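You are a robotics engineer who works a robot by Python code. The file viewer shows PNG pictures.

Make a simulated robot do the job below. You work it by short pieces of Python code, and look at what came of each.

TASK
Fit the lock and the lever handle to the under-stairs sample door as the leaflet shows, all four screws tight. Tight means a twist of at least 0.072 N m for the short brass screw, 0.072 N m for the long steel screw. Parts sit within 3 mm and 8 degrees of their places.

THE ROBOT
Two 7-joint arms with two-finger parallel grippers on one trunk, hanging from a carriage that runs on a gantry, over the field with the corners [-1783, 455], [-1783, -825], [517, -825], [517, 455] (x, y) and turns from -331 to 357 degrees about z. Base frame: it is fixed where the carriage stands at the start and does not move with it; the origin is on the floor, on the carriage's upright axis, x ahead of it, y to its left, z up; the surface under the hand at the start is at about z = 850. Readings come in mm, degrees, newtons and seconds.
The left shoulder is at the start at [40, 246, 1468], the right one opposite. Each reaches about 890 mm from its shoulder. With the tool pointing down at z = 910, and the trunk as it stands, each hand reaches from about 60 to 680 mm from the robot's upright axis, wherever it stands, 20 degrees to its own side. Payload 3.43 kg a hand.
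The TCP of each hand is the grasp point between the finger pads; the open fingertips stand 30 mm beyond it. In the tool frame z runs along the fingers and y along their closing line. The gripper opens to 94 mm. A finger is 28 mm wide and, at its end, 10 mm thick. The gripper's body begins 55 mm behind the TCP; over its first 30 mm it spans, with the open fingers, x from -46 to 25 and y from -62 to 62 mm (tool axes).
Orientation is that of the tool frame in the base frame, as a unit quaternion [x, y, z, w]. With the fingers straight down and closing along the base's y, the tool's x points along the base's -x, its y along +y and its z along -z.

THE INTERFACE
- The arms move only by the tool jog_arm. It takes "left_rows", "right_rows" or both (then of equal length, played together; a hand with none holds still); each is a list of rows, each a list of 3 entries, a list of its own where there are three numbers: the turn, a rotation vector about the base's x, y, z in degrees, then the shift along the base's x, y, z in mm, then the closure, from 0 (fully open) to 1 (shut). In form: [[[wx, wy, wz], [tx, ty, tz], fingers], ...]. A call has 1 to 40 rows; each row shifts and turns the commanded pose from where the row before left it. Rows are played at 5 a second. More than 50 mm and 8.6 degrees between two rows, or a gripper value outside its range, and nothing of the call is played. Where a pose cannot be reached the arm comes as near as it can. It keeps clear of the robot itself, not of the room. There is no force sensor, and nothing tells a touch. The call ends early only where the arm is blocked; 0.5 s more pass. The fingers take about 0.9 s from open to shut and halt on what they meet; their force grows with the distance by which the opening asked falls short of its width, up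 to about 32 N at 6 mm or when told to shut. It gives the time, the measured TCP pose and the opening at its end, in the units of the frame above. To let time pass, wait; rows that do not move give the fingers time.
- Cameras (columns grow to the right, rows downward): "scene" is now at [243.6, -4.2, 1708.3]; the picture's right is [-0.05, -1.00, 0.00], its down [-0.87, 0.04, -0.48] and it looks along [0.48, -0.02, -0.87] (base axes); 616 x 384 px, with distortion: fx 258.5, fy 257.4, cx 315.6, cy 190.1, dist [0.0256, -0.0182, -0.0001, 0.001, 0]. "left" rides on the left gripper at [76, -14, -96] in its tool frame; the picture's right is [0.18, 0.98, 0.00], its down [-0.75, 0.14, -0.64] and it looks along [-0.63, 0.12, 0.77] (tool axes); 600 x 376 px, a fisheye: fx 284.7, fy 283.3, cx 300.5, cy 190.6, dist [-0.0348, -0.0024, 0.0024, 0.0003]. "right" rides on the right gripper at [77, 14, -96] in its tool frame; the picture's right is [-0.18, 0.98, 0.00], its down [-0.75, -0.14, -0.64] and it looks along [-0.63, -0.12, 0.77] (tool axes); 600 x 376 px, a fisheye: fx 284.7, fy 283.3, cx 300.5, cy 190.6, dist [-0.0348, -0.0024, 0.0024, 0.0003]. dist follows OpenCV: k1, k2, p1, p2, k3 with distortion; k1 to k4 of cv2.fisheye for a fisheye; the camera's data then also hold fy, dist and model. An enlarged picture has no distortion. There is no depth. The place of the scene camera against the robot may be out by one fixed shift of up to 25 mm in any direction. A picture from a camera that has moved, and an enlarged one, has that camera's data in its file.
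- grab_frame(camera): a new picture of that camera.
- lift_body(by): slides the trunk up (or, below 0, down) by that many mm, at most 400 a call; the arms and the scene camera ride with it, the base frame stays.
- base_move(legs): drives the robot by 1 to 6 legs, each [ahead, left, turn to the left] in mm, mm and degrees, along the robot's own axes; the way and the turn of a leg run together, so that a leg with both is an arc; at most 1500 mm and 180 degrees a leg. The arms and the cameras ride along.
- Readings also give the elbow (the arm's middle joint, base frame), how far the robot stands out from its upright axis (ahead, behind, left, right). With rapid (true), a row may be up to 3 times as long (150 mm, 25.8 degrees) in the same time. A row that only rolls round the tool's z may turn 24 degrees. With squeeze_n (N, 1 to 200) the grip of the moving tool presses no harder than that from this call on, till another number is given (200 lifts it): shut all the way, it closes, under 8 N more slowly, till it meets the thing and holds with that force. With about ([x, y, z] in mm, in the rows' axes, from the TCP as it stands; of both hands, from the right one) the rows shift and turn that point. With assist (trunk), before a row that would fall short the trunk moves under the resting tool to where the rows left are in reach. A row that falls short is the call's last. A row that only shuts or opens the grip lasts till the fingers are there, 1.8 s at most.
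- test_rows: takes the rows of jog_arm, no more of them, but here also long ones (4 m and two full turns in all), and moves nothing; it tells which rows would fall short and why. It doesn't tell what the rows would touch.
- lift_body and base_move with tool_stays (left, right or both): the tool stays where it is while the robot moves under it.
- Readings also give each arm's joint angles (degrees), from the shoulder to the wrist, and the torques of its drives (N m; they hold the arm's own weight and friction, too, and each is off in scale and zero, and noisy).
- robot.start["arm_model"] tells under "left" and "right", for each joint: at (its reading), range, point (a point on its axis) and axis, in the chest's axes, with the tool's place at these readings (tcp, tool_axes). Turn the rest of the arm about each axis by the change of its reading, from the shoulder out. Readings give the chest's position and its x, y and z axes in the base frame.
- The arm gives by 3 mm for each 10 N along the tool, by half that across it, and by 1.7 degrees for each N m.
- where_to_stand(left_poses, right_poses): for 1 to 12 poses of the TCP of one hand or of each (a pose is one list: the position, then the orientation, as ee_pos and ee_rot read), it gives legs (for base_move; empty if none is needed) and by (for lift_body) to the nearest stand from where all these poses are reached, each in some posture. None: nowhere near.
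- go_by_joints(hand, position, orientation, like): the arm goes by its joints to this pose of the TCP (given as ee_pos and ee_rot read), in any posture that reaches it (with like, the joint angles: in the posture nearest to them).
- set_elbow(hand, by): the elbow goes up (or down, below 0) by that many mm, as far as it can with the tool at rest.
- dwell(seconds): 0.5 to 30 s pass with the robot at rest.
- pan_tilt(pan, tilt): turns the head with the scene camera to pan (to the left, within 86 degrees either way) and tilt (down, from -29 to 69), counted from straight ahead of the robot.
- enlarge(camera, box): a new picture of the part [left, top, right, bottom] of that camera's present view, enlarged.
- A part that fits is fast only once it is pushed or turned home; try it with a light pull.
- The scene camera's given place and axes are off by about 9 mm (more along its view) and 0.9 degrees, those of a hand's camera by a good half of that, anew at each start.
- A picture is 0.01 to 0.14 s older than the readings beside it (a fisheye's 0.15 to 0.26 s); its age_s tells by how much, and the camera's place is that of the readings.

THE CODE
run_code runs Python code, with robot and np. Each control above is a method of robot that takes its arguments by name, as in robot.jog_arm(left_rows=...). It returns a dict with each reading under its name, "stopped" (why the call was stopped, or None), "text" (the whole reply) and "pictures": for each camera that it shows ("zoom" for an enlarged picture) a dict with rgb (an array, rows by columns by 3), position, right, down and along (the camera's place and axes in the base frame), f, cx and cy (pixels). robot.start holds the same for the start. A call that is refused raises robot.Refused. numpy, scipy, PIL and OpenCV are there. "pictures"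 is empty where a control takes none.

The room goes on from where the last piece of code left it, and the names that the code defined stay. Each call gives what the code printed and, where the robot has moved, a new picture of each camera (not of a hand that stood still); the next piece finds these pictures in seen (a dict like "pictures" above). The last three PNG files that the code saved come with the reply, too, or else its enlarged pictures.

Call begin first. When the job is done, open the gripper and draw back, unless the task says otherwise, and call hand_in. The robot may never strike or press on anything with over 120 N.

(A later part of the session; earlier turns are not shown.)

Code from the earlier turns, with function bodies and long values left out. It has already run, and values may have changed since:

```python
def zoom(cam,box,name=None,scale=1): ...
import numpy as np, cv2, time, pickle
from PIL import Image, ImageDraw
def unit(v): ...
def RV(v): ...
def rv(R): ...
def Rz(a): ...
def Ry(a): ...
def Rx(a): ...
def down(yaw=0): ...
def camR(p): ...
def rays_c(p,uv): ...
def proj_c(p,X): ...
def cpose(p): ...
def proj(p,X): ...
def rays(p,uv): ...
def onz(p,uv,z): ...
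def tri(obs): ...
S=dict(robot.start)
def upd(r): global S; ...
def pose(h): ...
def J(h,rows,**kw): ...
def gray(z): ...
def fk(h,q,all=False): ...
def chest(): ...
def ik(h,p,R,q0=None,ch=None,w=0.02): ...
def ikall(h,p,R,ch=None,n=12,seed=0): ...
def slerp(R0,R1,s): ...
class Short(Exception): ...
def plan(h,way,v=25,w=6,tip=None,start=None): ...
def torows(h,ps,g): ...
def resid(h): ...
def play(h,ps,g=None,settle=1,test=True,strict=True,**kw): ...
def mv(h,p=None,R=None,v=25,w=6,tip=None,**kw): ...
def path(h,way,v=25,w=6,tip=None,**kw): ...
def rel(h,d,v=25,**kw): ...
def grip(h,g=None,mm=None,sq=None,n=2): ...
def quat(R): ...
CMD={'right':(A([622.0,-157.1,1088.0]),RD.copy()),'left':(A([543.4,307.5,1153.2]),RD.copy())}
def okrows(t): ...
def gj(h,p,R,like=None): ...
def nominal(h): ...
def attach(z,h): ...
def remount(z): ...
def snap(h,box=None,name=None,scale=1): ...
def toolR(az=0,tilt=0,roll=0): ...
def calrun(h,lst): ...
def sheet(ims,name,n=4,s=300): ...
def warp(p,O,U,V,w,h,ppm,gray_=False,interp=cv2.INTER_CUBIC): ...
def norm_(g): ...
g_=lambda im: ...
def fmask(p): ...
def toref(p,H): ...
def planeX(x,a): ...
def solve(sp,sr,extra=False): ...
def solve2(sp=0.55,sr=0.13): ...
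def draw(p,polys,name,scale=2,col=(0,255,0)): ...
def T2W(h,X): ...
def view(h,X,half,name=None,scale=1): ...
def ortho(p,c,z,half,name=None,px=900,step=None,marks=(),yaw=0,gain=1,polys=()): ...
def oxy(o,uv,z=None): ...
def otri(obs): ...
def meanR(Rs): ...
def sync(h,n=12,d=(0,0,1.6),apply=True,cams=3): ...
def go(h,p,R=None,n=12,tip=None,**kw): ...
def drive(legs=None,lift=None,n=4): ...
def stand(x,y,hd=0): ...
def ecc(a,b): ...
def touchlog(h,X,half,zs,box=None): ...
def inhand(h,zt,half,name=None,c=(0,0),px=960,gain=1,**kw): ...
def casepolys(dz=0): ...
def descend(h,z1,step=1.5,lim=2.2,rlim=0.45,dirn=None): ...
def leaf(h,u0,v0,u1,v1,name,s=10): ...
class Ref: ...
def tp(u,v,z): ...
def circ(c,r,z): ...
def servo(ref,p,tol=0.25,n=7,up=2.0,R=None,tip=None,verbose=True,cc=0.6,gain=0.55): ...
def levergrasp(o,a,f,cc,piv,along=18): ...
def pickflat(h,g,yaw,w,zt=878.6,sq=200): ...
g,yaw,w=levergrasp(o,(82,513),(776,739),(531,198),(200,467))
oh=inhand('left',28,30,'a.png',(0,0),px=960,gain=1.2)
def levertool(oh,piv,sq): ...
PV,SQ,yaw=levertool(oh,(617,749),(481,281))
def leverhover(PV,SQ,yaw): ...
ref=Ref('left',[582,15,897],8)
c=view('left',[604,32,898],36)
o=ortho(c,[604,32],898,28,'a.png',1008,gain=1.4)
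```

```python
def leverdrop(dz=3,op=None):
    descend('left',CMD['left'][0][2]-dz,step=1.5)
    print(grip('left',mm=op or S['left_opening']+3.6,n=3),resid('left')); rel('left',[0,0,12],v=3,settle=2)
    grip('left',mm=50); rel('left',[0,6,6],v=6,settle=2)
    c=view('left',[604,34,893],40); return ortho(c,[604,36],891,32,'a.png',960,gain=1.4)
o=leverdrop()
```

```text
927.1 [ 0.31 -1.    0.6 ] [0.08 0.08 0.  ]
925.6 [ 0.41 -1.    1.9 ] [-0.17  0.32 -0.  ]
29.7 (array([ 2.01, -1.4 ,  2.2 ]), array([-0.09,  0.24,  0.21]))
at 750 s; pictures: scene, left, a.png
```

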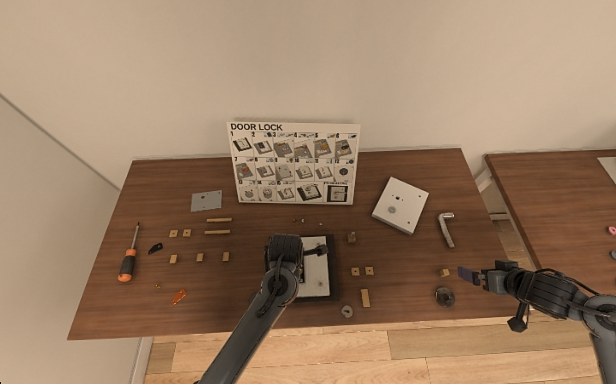

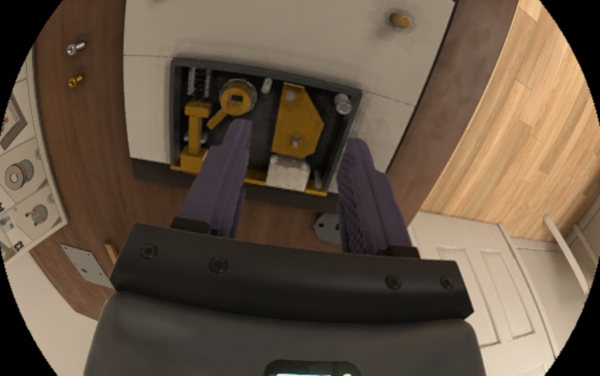

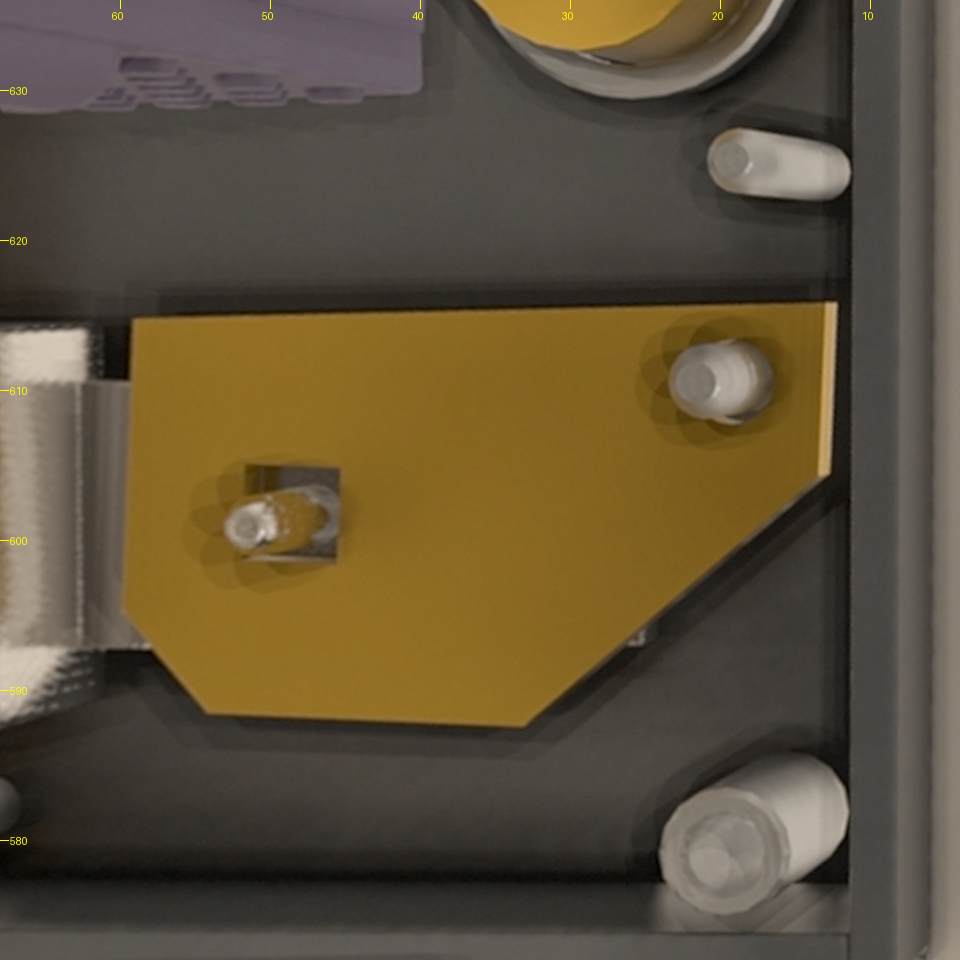

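```python
rel('left',[0,0,20],v=10); mv('left',[640,250,965],down(10)); mv('left',[712,500,945],down(-64.9)); grip('left',mm=40)
print(go('left',[714,503,900],down(-64.9),v=12),S['left_joint angles'])
c=view('left',[714,503,852],38); o=ortho(c,[714,503],852,30,'a.png',960,gain=1.7)
```

```text
(array([-0.38, -0.08,  0.75]), array([ 0.03, -0.15, -0.11])) [28.1, 24.1, 17.8, 41.0, -39.3, -71.7, -54.4]
at 767 s; pictures: scene, left, a.png
```

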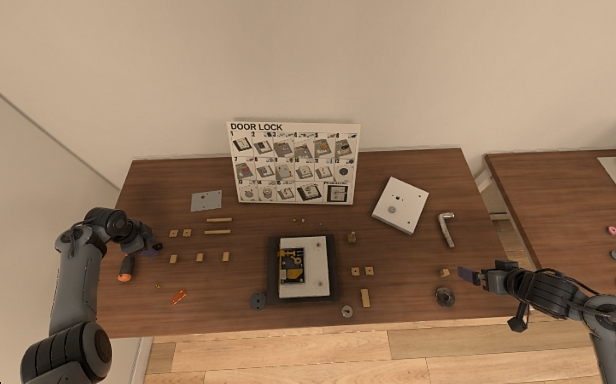

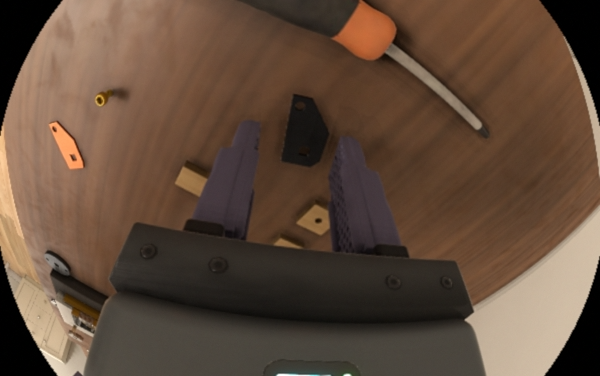

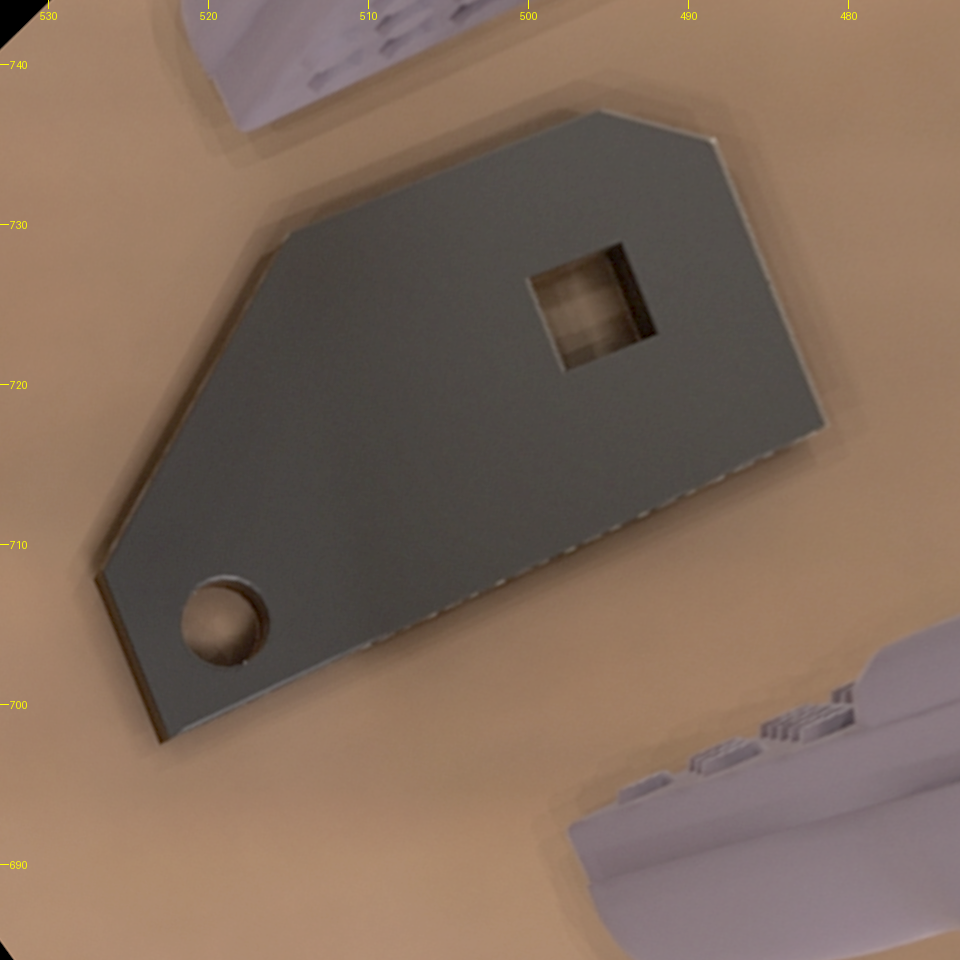

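```python
g,yaw,w=levergrasp(o,(169,738),(828,425),(288,236),(225,621),along=18.5)
pickflat('left',g,yaw,w)
oh=inhand('left',28,30,'a.png',(0,0),px=960,gain=1.7)
```

```text
width 25.149846254462894 yaw -64.59405536984853 [719.87 505.43 852.  ]
24.8 (array([1.73, 0.57, 2.8 ]), array([ 0.  , -0.  ,  0.17]))
24.8
at 775 s; pictures: scene, left, a.png
```

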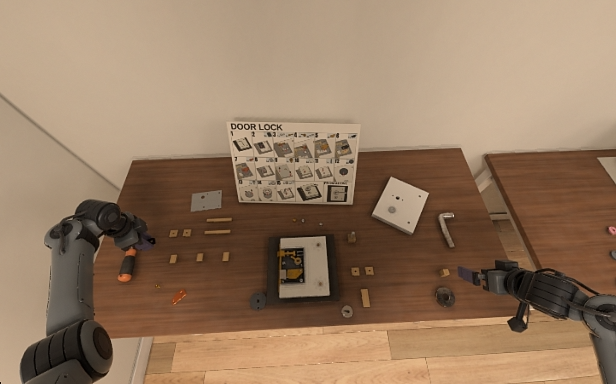

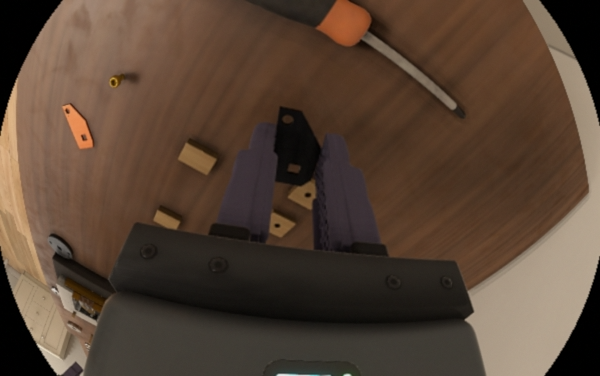

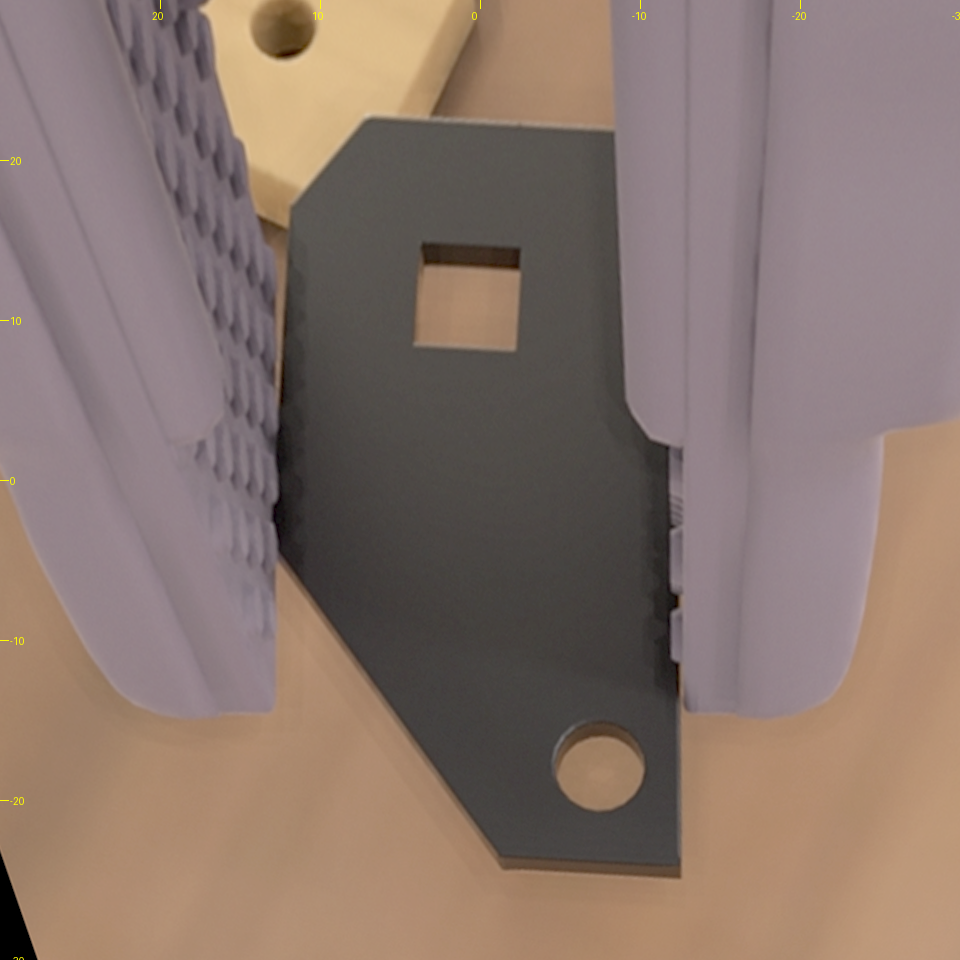

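```python
PV,SQ,yaw=levertool(oh,(598,765),(468,296))
mv('left',[690,450,965],down(-20))
o=leverhover(PV,SQ,yaw)
```

```text
in hand [-17.81  -7.38 -28.  ] [ 11.5    0.75 -28.  ] 30.417729718866266 15.492602102266169
(array([ 0.2 , -0.17, -0.37]), array([-0.1 ,  0.12, -0.02])) [3.9, -0.2, -34.1, 91.2, 25.0, -94.7, 102.3]
at 795 s; pictures: scene, left, a.png
```

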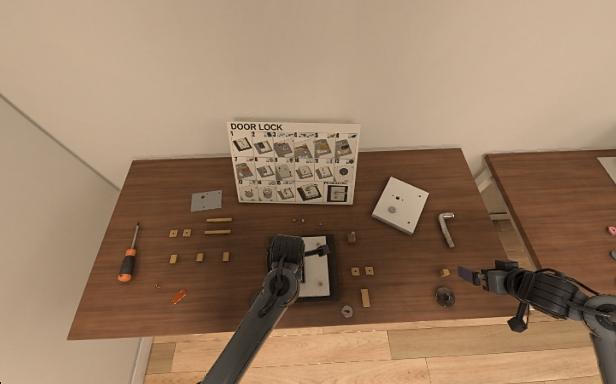

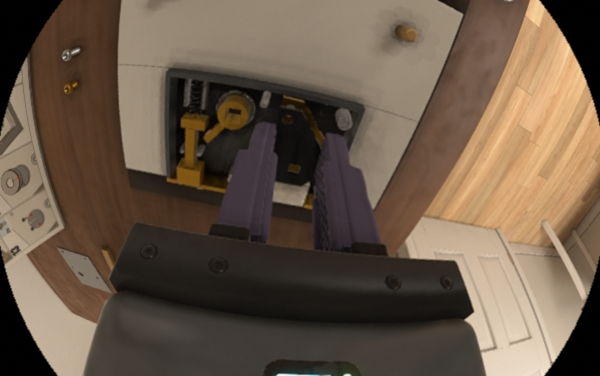

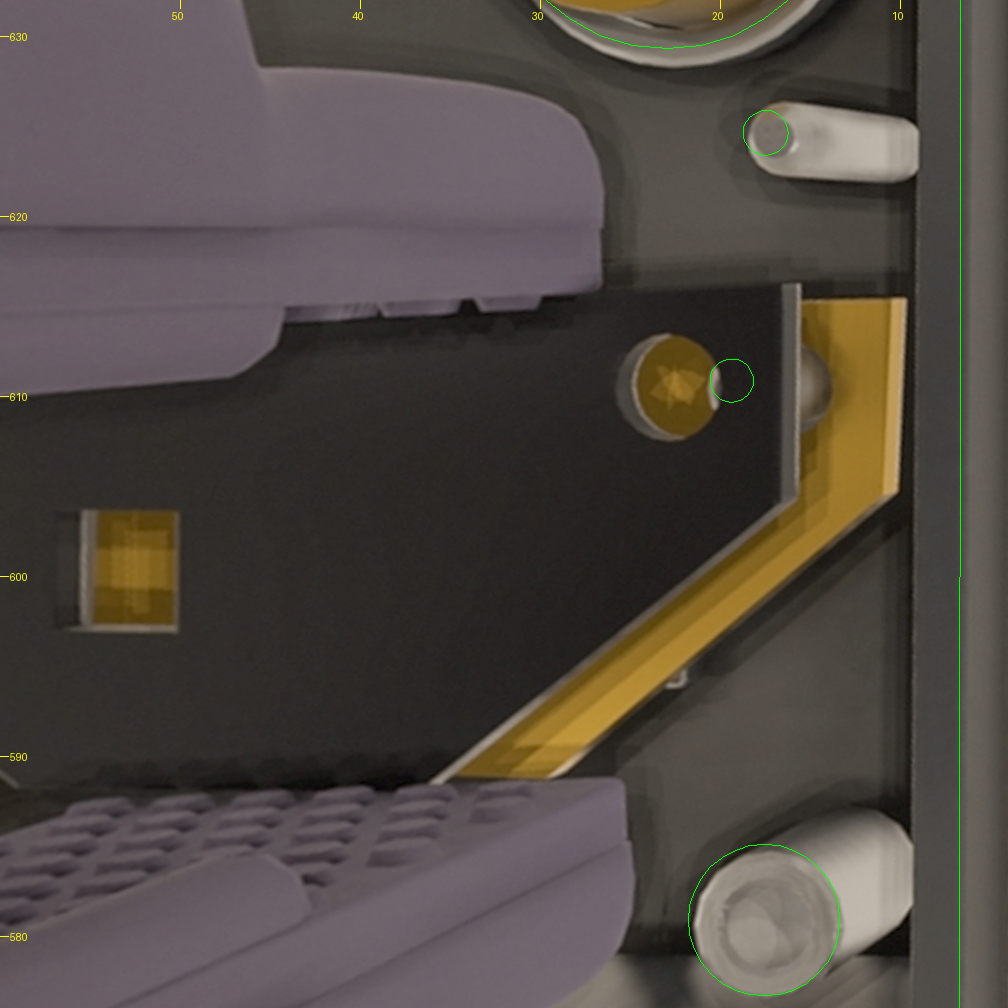

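```python
ref=Ref('left',[581,15,897],8)
e=servo(ref,[610.85,19.1,898.6],tip=PV,tol=0.35)
c=view('left',[604,32,898],36); o=ortho(c,[604,32],898,28,'a.png',1008,gain=1.6); print(resid('left'))
```

```text
servo 0.00,-0.24 | -0.10,-0.35 | -0.08,-0.27 cc 0.95
(array([-0.02,  0.23, -0.6 ]), array([-0.24, -0.25,  0.31]))
at 797 s; pictures: scene, left, a.png
```

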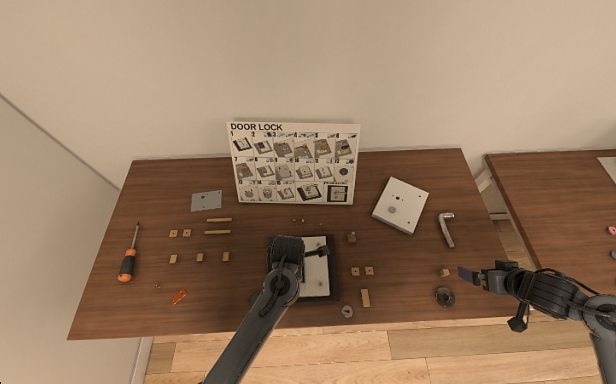

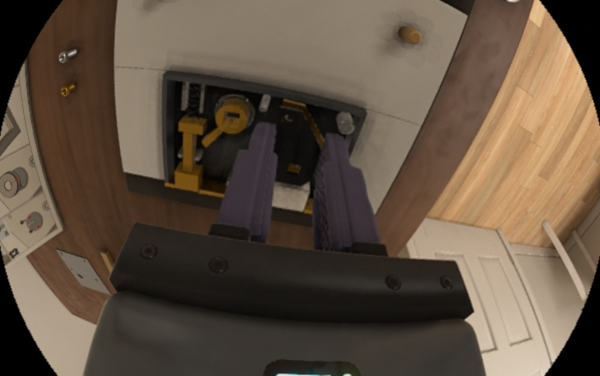

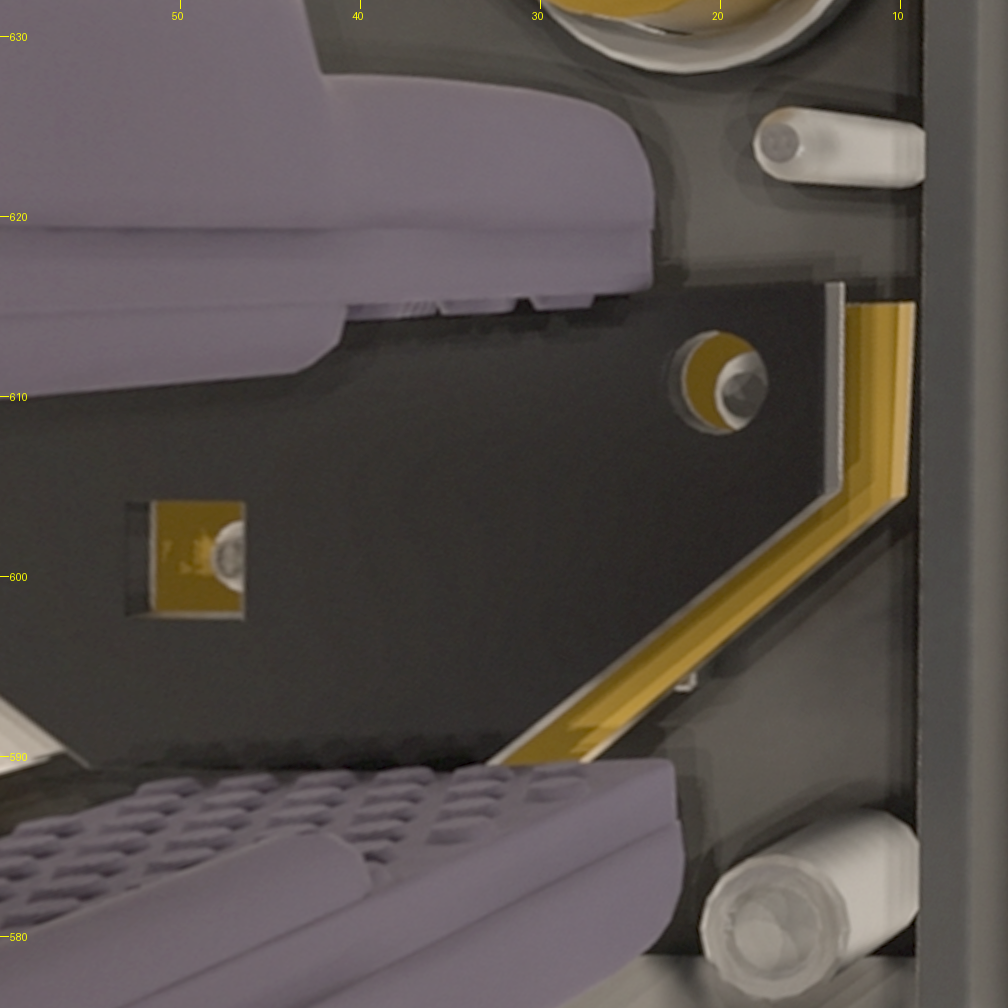

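```python
o=leverdrop(2.8); Image.fromarray(o['rgb']).resize((720,720)).save('b.png')
rel('left',[0,0,20],v=10); mv('left',[590,250,965],down(10)); mv('left',[560,395,945],down(-49)); grip('left',mm=38)
print(go('left',[560,396,900],down(-49),v=12),S['left_joint angles'])
c=view('left',[560,395,852],38); o=ortho(c,[560,395],852,30,'a.png',960,gain=1.1)
```

```text
927.1 [0.08 0.33 1.2 ] [0. 0. 0.]
925.8 [-0.72  0.33 -1.1 ] [0.08 0.08 0.08]
28.5 (array([ 1.48, -0.37, -1.3 ]), array([-0.16, -0.17,  0.31]))
(array([-0.48, -0.51,  0.19]), array([0.02, 0.16, 0.32])) [-2.4, -0.9, 35.4, 91.7, -41.7, -89.1, -42.2]
at 818 s; pictures: scene, left, b.png, a.png
```

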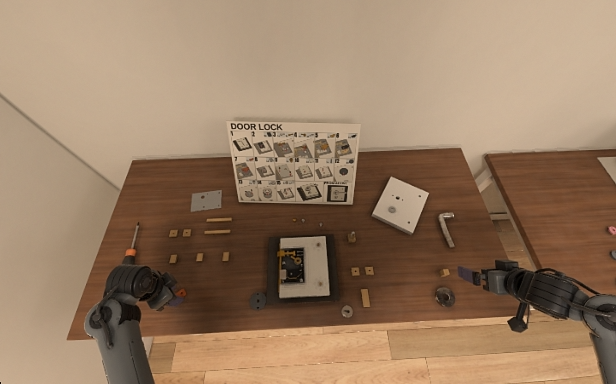

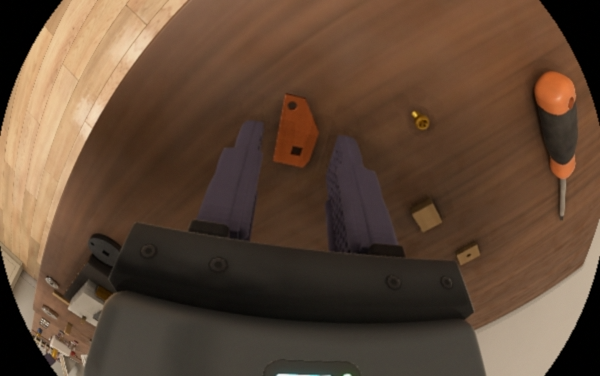

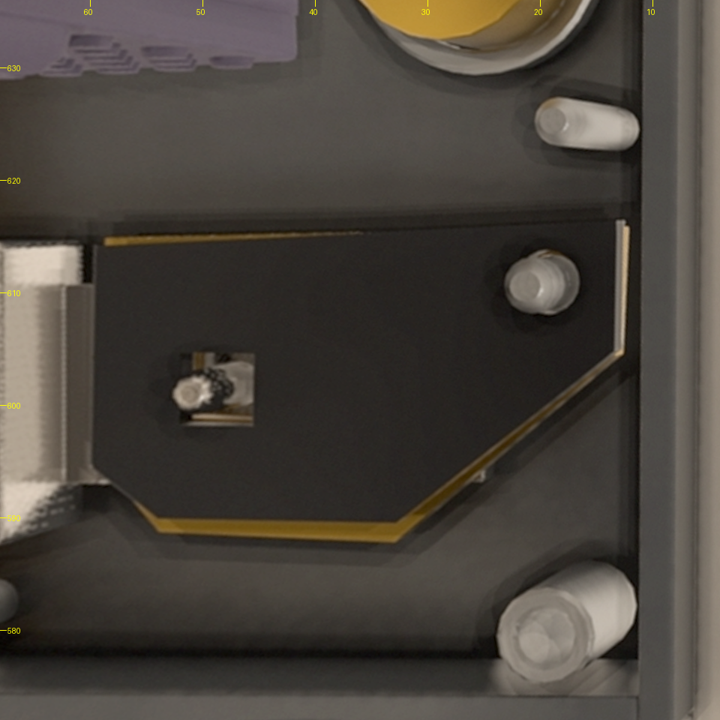

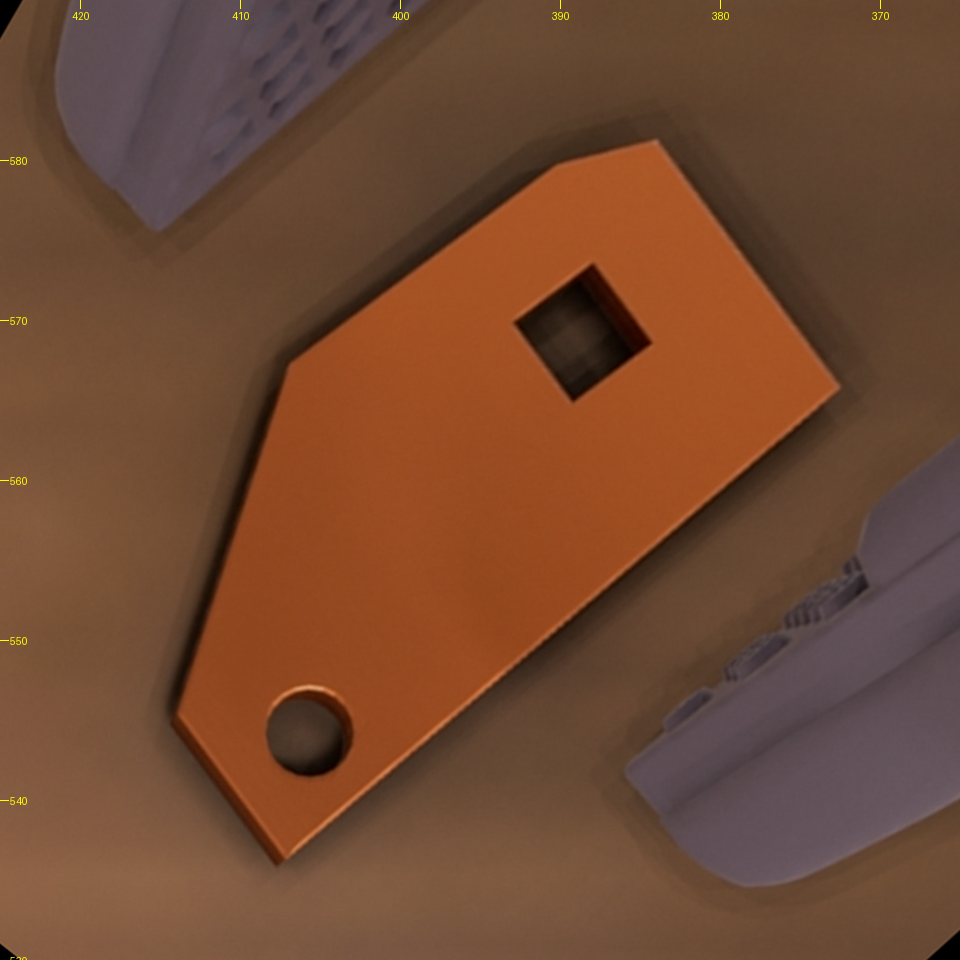

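```python
g,yaw,w=levergrasp(o,(286,858),(840,386),(289,364),(310,731),along=19)
pickflat('left',g,yaw,w)
oh=inhand('left',28,30,'a.png',(0,0),px=960,gain=1.2)
```

```text
width 23.380234947185127 yaw -49.56948213544139 [561.67 395.46 852.  ]
22.6 (array([0.43, 1.14, 1.6 ]), array([-0.  ,  0.  , -0.08]))
22.6
at 826 s; pictures: scene, left, a.png
```

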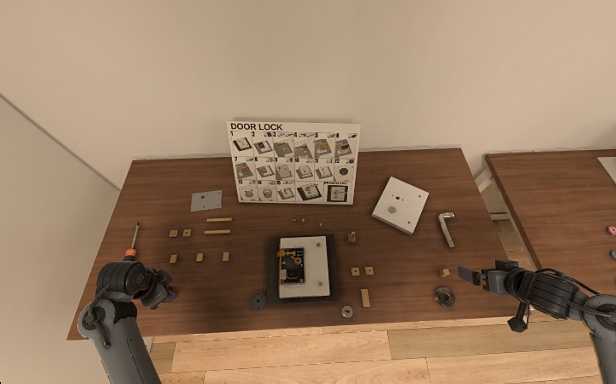

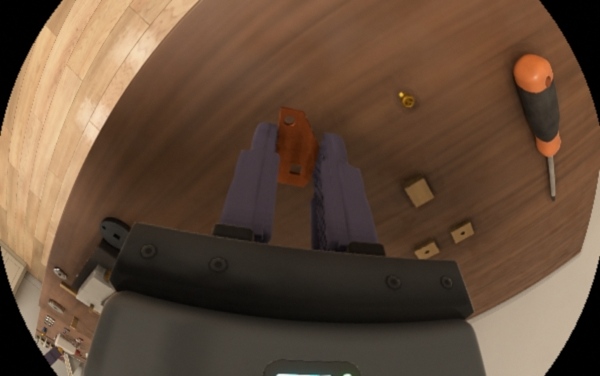

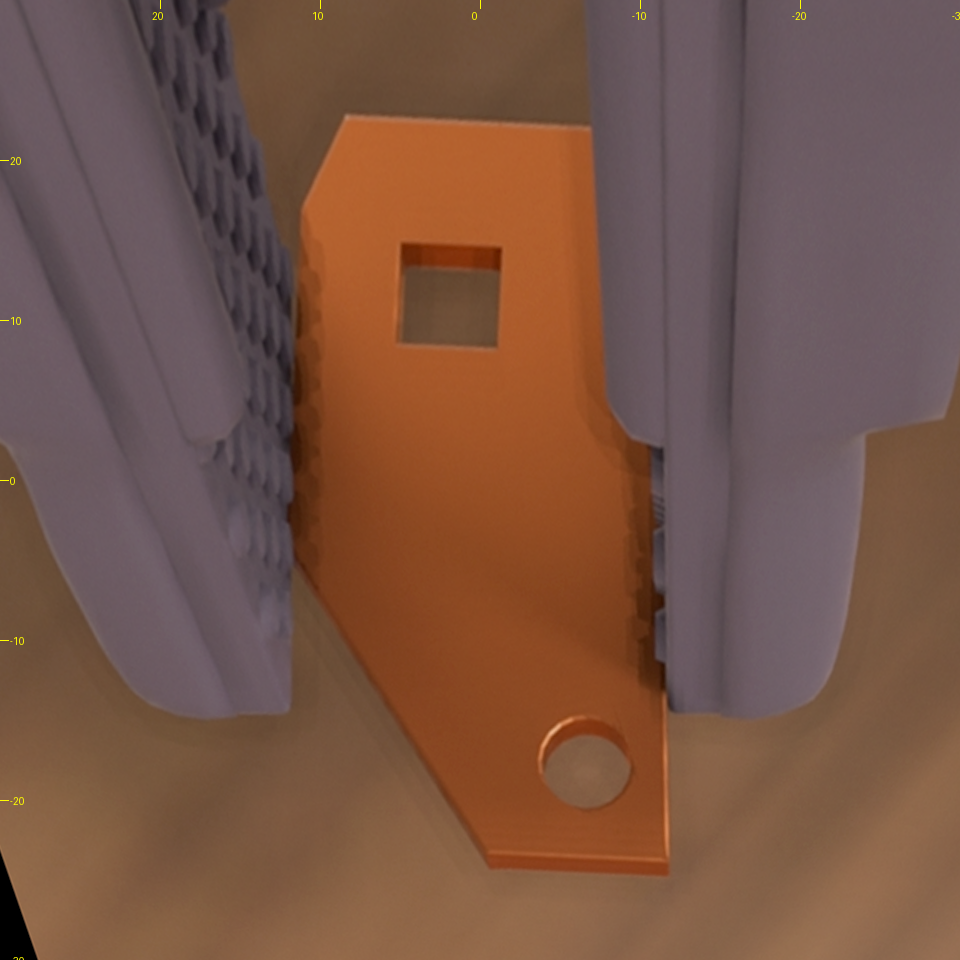

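```python
PV,SQ,yaw=levertool(oh,(585,762),(450,295))
o=leverhover(PV,SQ,yaw)
e=servo(ref,[610.75,19.0,898.6],tip=PV,tol=0.35)
c=view('left',[604,32,898],36); o=ortho(c,[604,32],898,28,'a.png',1008,gain=1.4); print(resid('left'))
```

```text
in hand [-17.62  -6.56 -28.  ] [ 11.56   1.88 -28.  ] 30.382586501152268 16.123483367726745
(array([-0.03,  1.02, -0.35]), array([-0.14,  0.01, -0.19])) [4.4, -0.3, -34.8, 90.8, 27.8, -95.1, 99.6]
servo 0.58,-0.06 | 0.49,-0.37 | -0.27,-0.11 cc 0.92
(array([ 0.43, -1.89,  1.3 ]), array([-0.16, -0.  ,  0.29]))
at 844 s; pictures: scene, left, a.png
```

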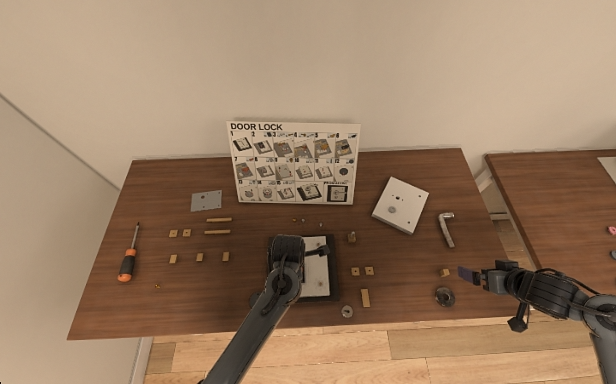

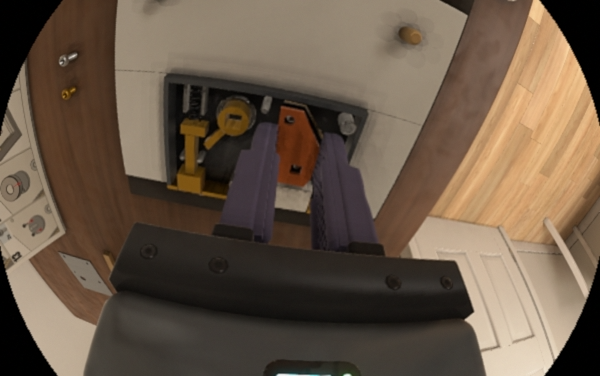

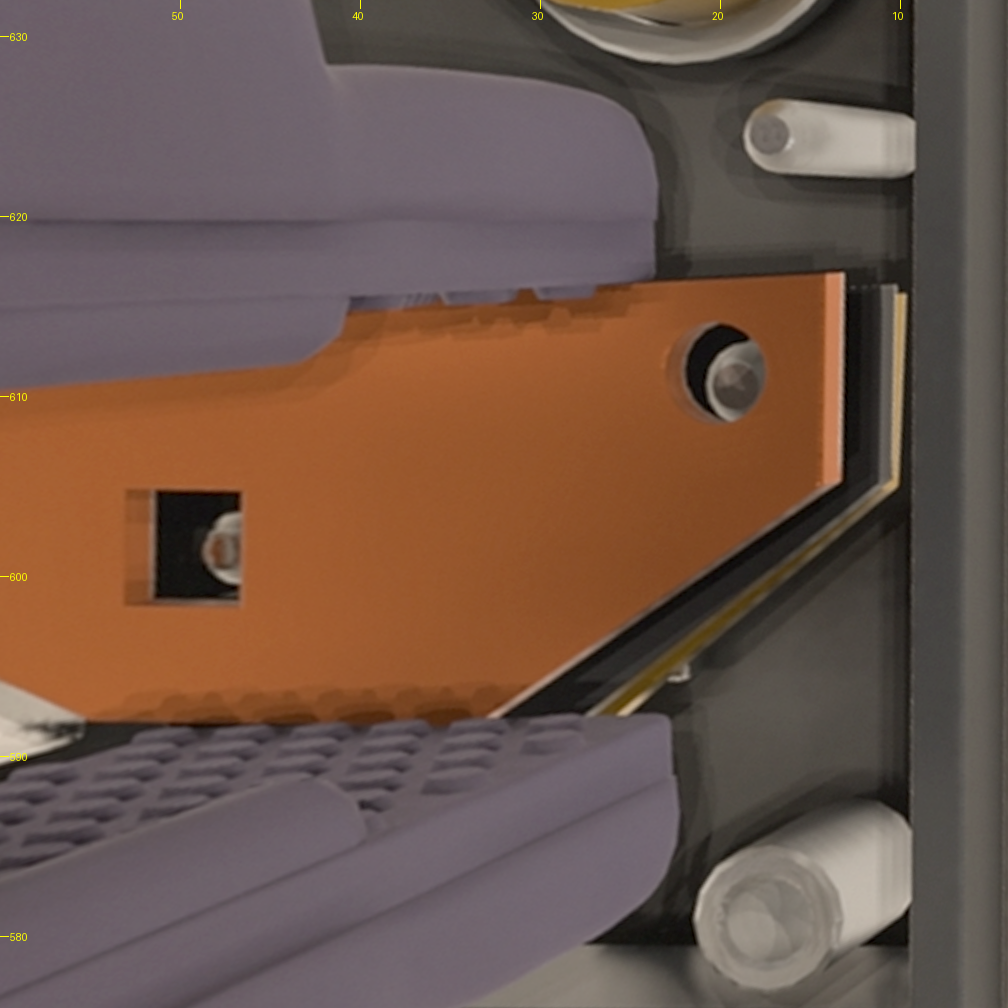

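```python
o=leverdrop(2.8); grip('left',0)
mv('left',[645,50,945],down(0),settle=2)
c=view('left',[627,48,895],72); o=ortho(c,[627,48],897,58,'a.png',1044,gain=1.3)
mv('left',[600,44,940],toolR(0,30,0),settle=2)
c=view('left',[612,44,895],50,'b.png',1.7)
```

```text
927.1 [ 0.43 -0.19  1.9 ] [0. 0. 0.]
925.8 [ 0.53 -0.89  0.2 ] [0. 0. 0.]
26.4 (array([ 0.53, -0.89,  0.2 ]), array([-0.16, -0.  ,  0.29]))
at 856 s; pictures: scene, left, a.png, b.png
```

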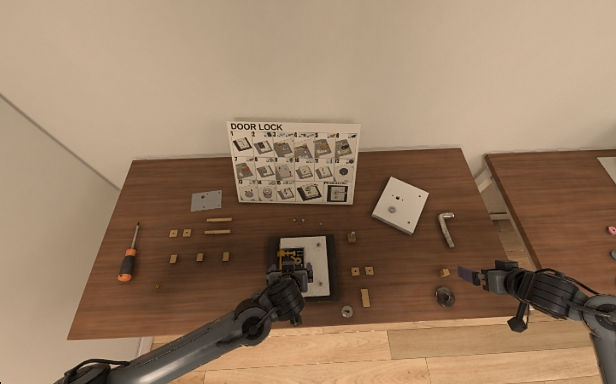

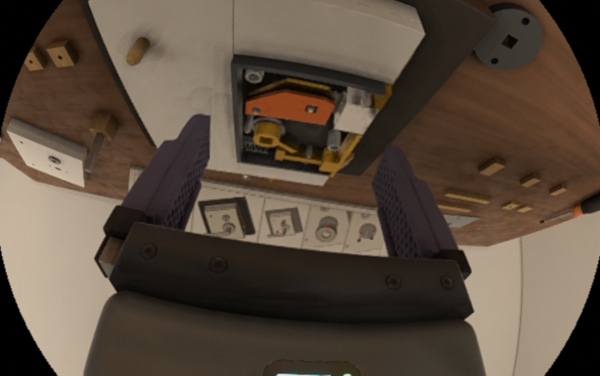

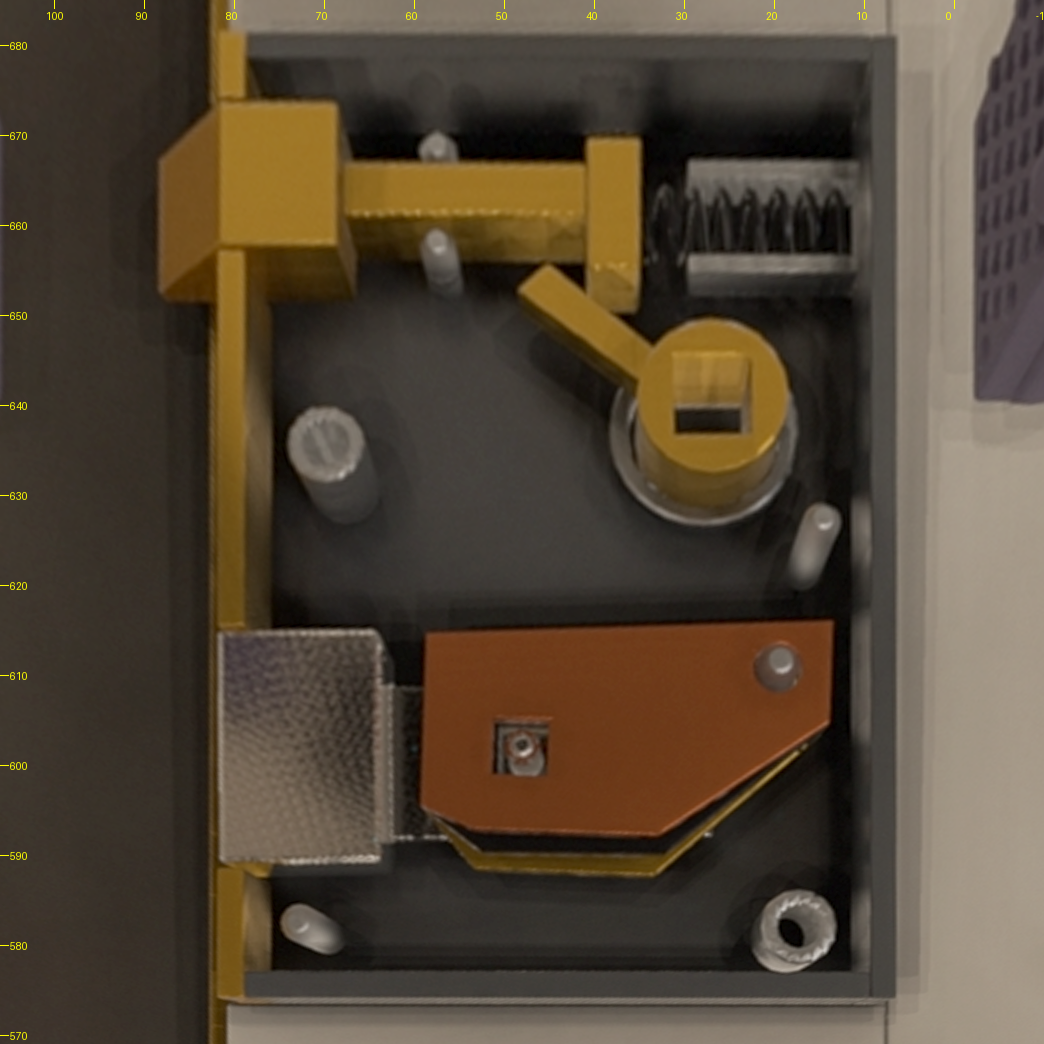

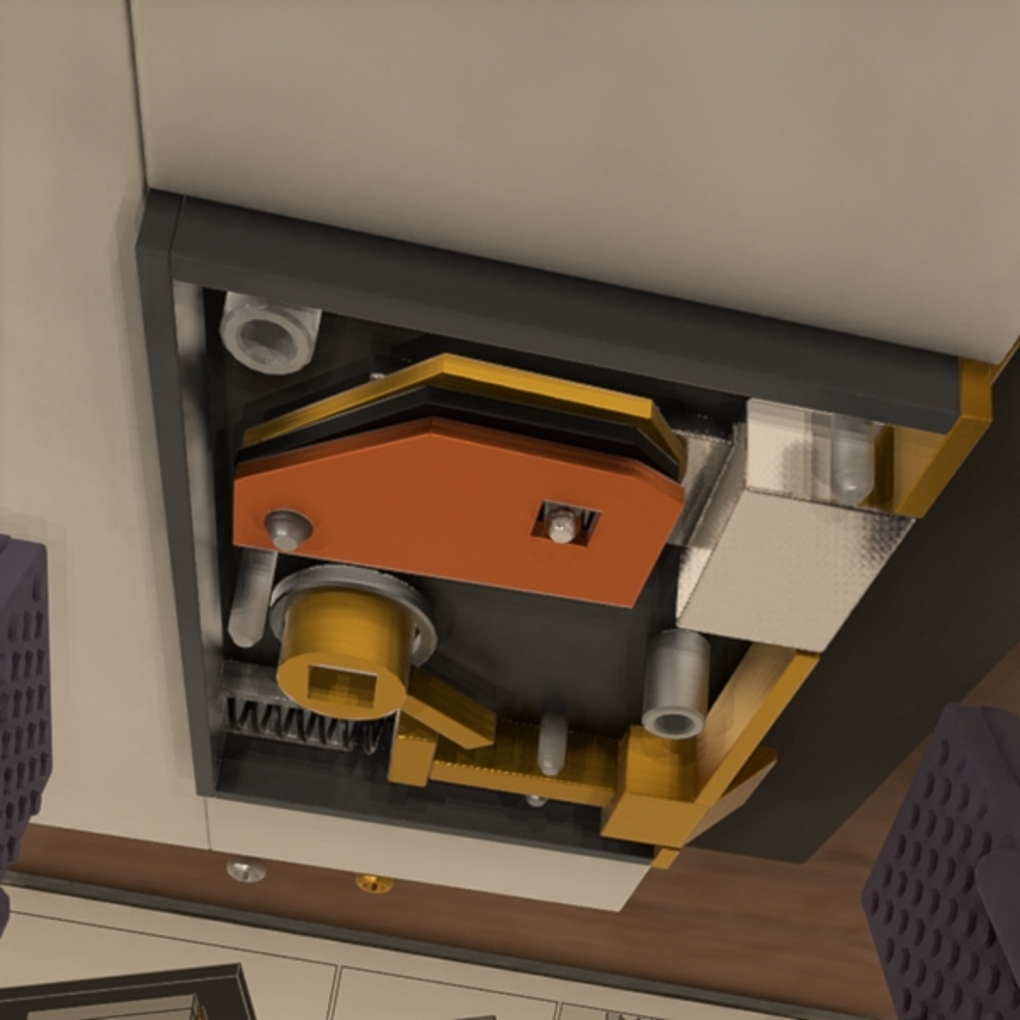

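```python
mv('left',[640,150,970],toolR(0,10,0))
stand(380,110)
mv('left',[840,360,950],down(45))
print(go('left',[891.5,368,915],down(95.7),v=12),S['left_joint angles'])
c=view('left',[891,366,852],80); o=ortho(c,[891,366],852,62,'a.png',1116,gain=1.1)
```

```text
drive None [385.4, 109.5, -0.1] [384.7, 109.4, 1469.4] []
(array([-0.73,  0.57,  0.02]), array([-0.34, -0.15, -0.04])) [13.2, -0.1, -0.3, 75.4, 10.7, -88.9, 85.4]
at 877 s; pictures: scene, right, left, a.png
```

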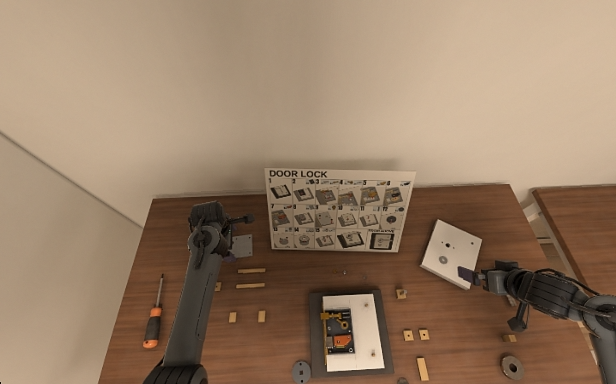

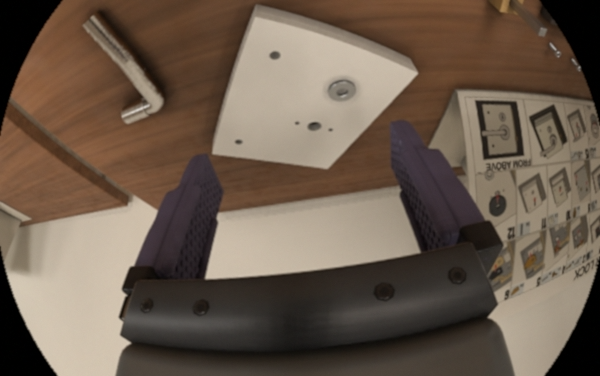

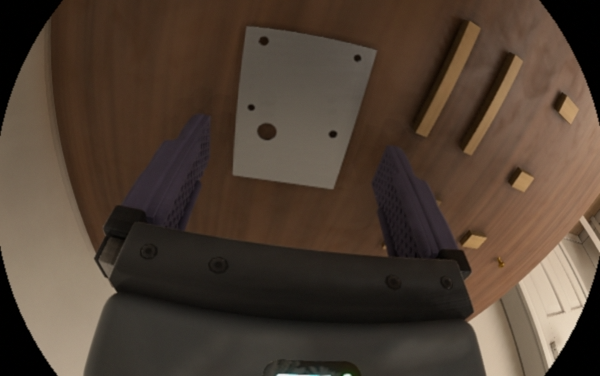

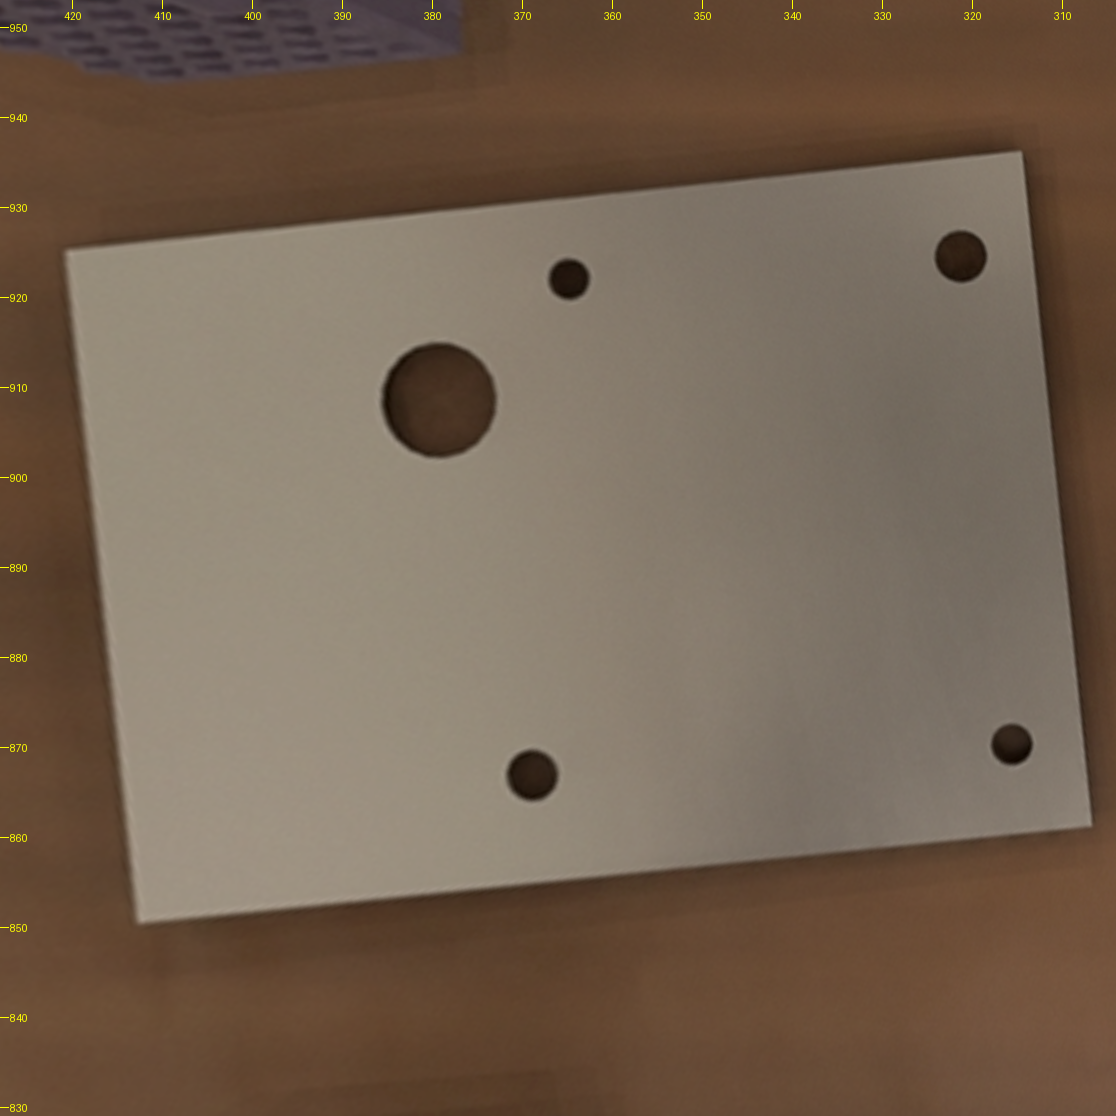

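```python
pickflat('left',oxy(o,(579,537.5)),95.85,75.3,zt=878.4)
oh=inhand('left',28,62,'a.png',(0,0),px=1116,gain=1.1)
```

```text
75.3 (array([1.32, 0.33, 1.6 ]), array([0.08, 0.09, 0.31]))
75.3
at 885 s; pictures: scene, left, a.png
```

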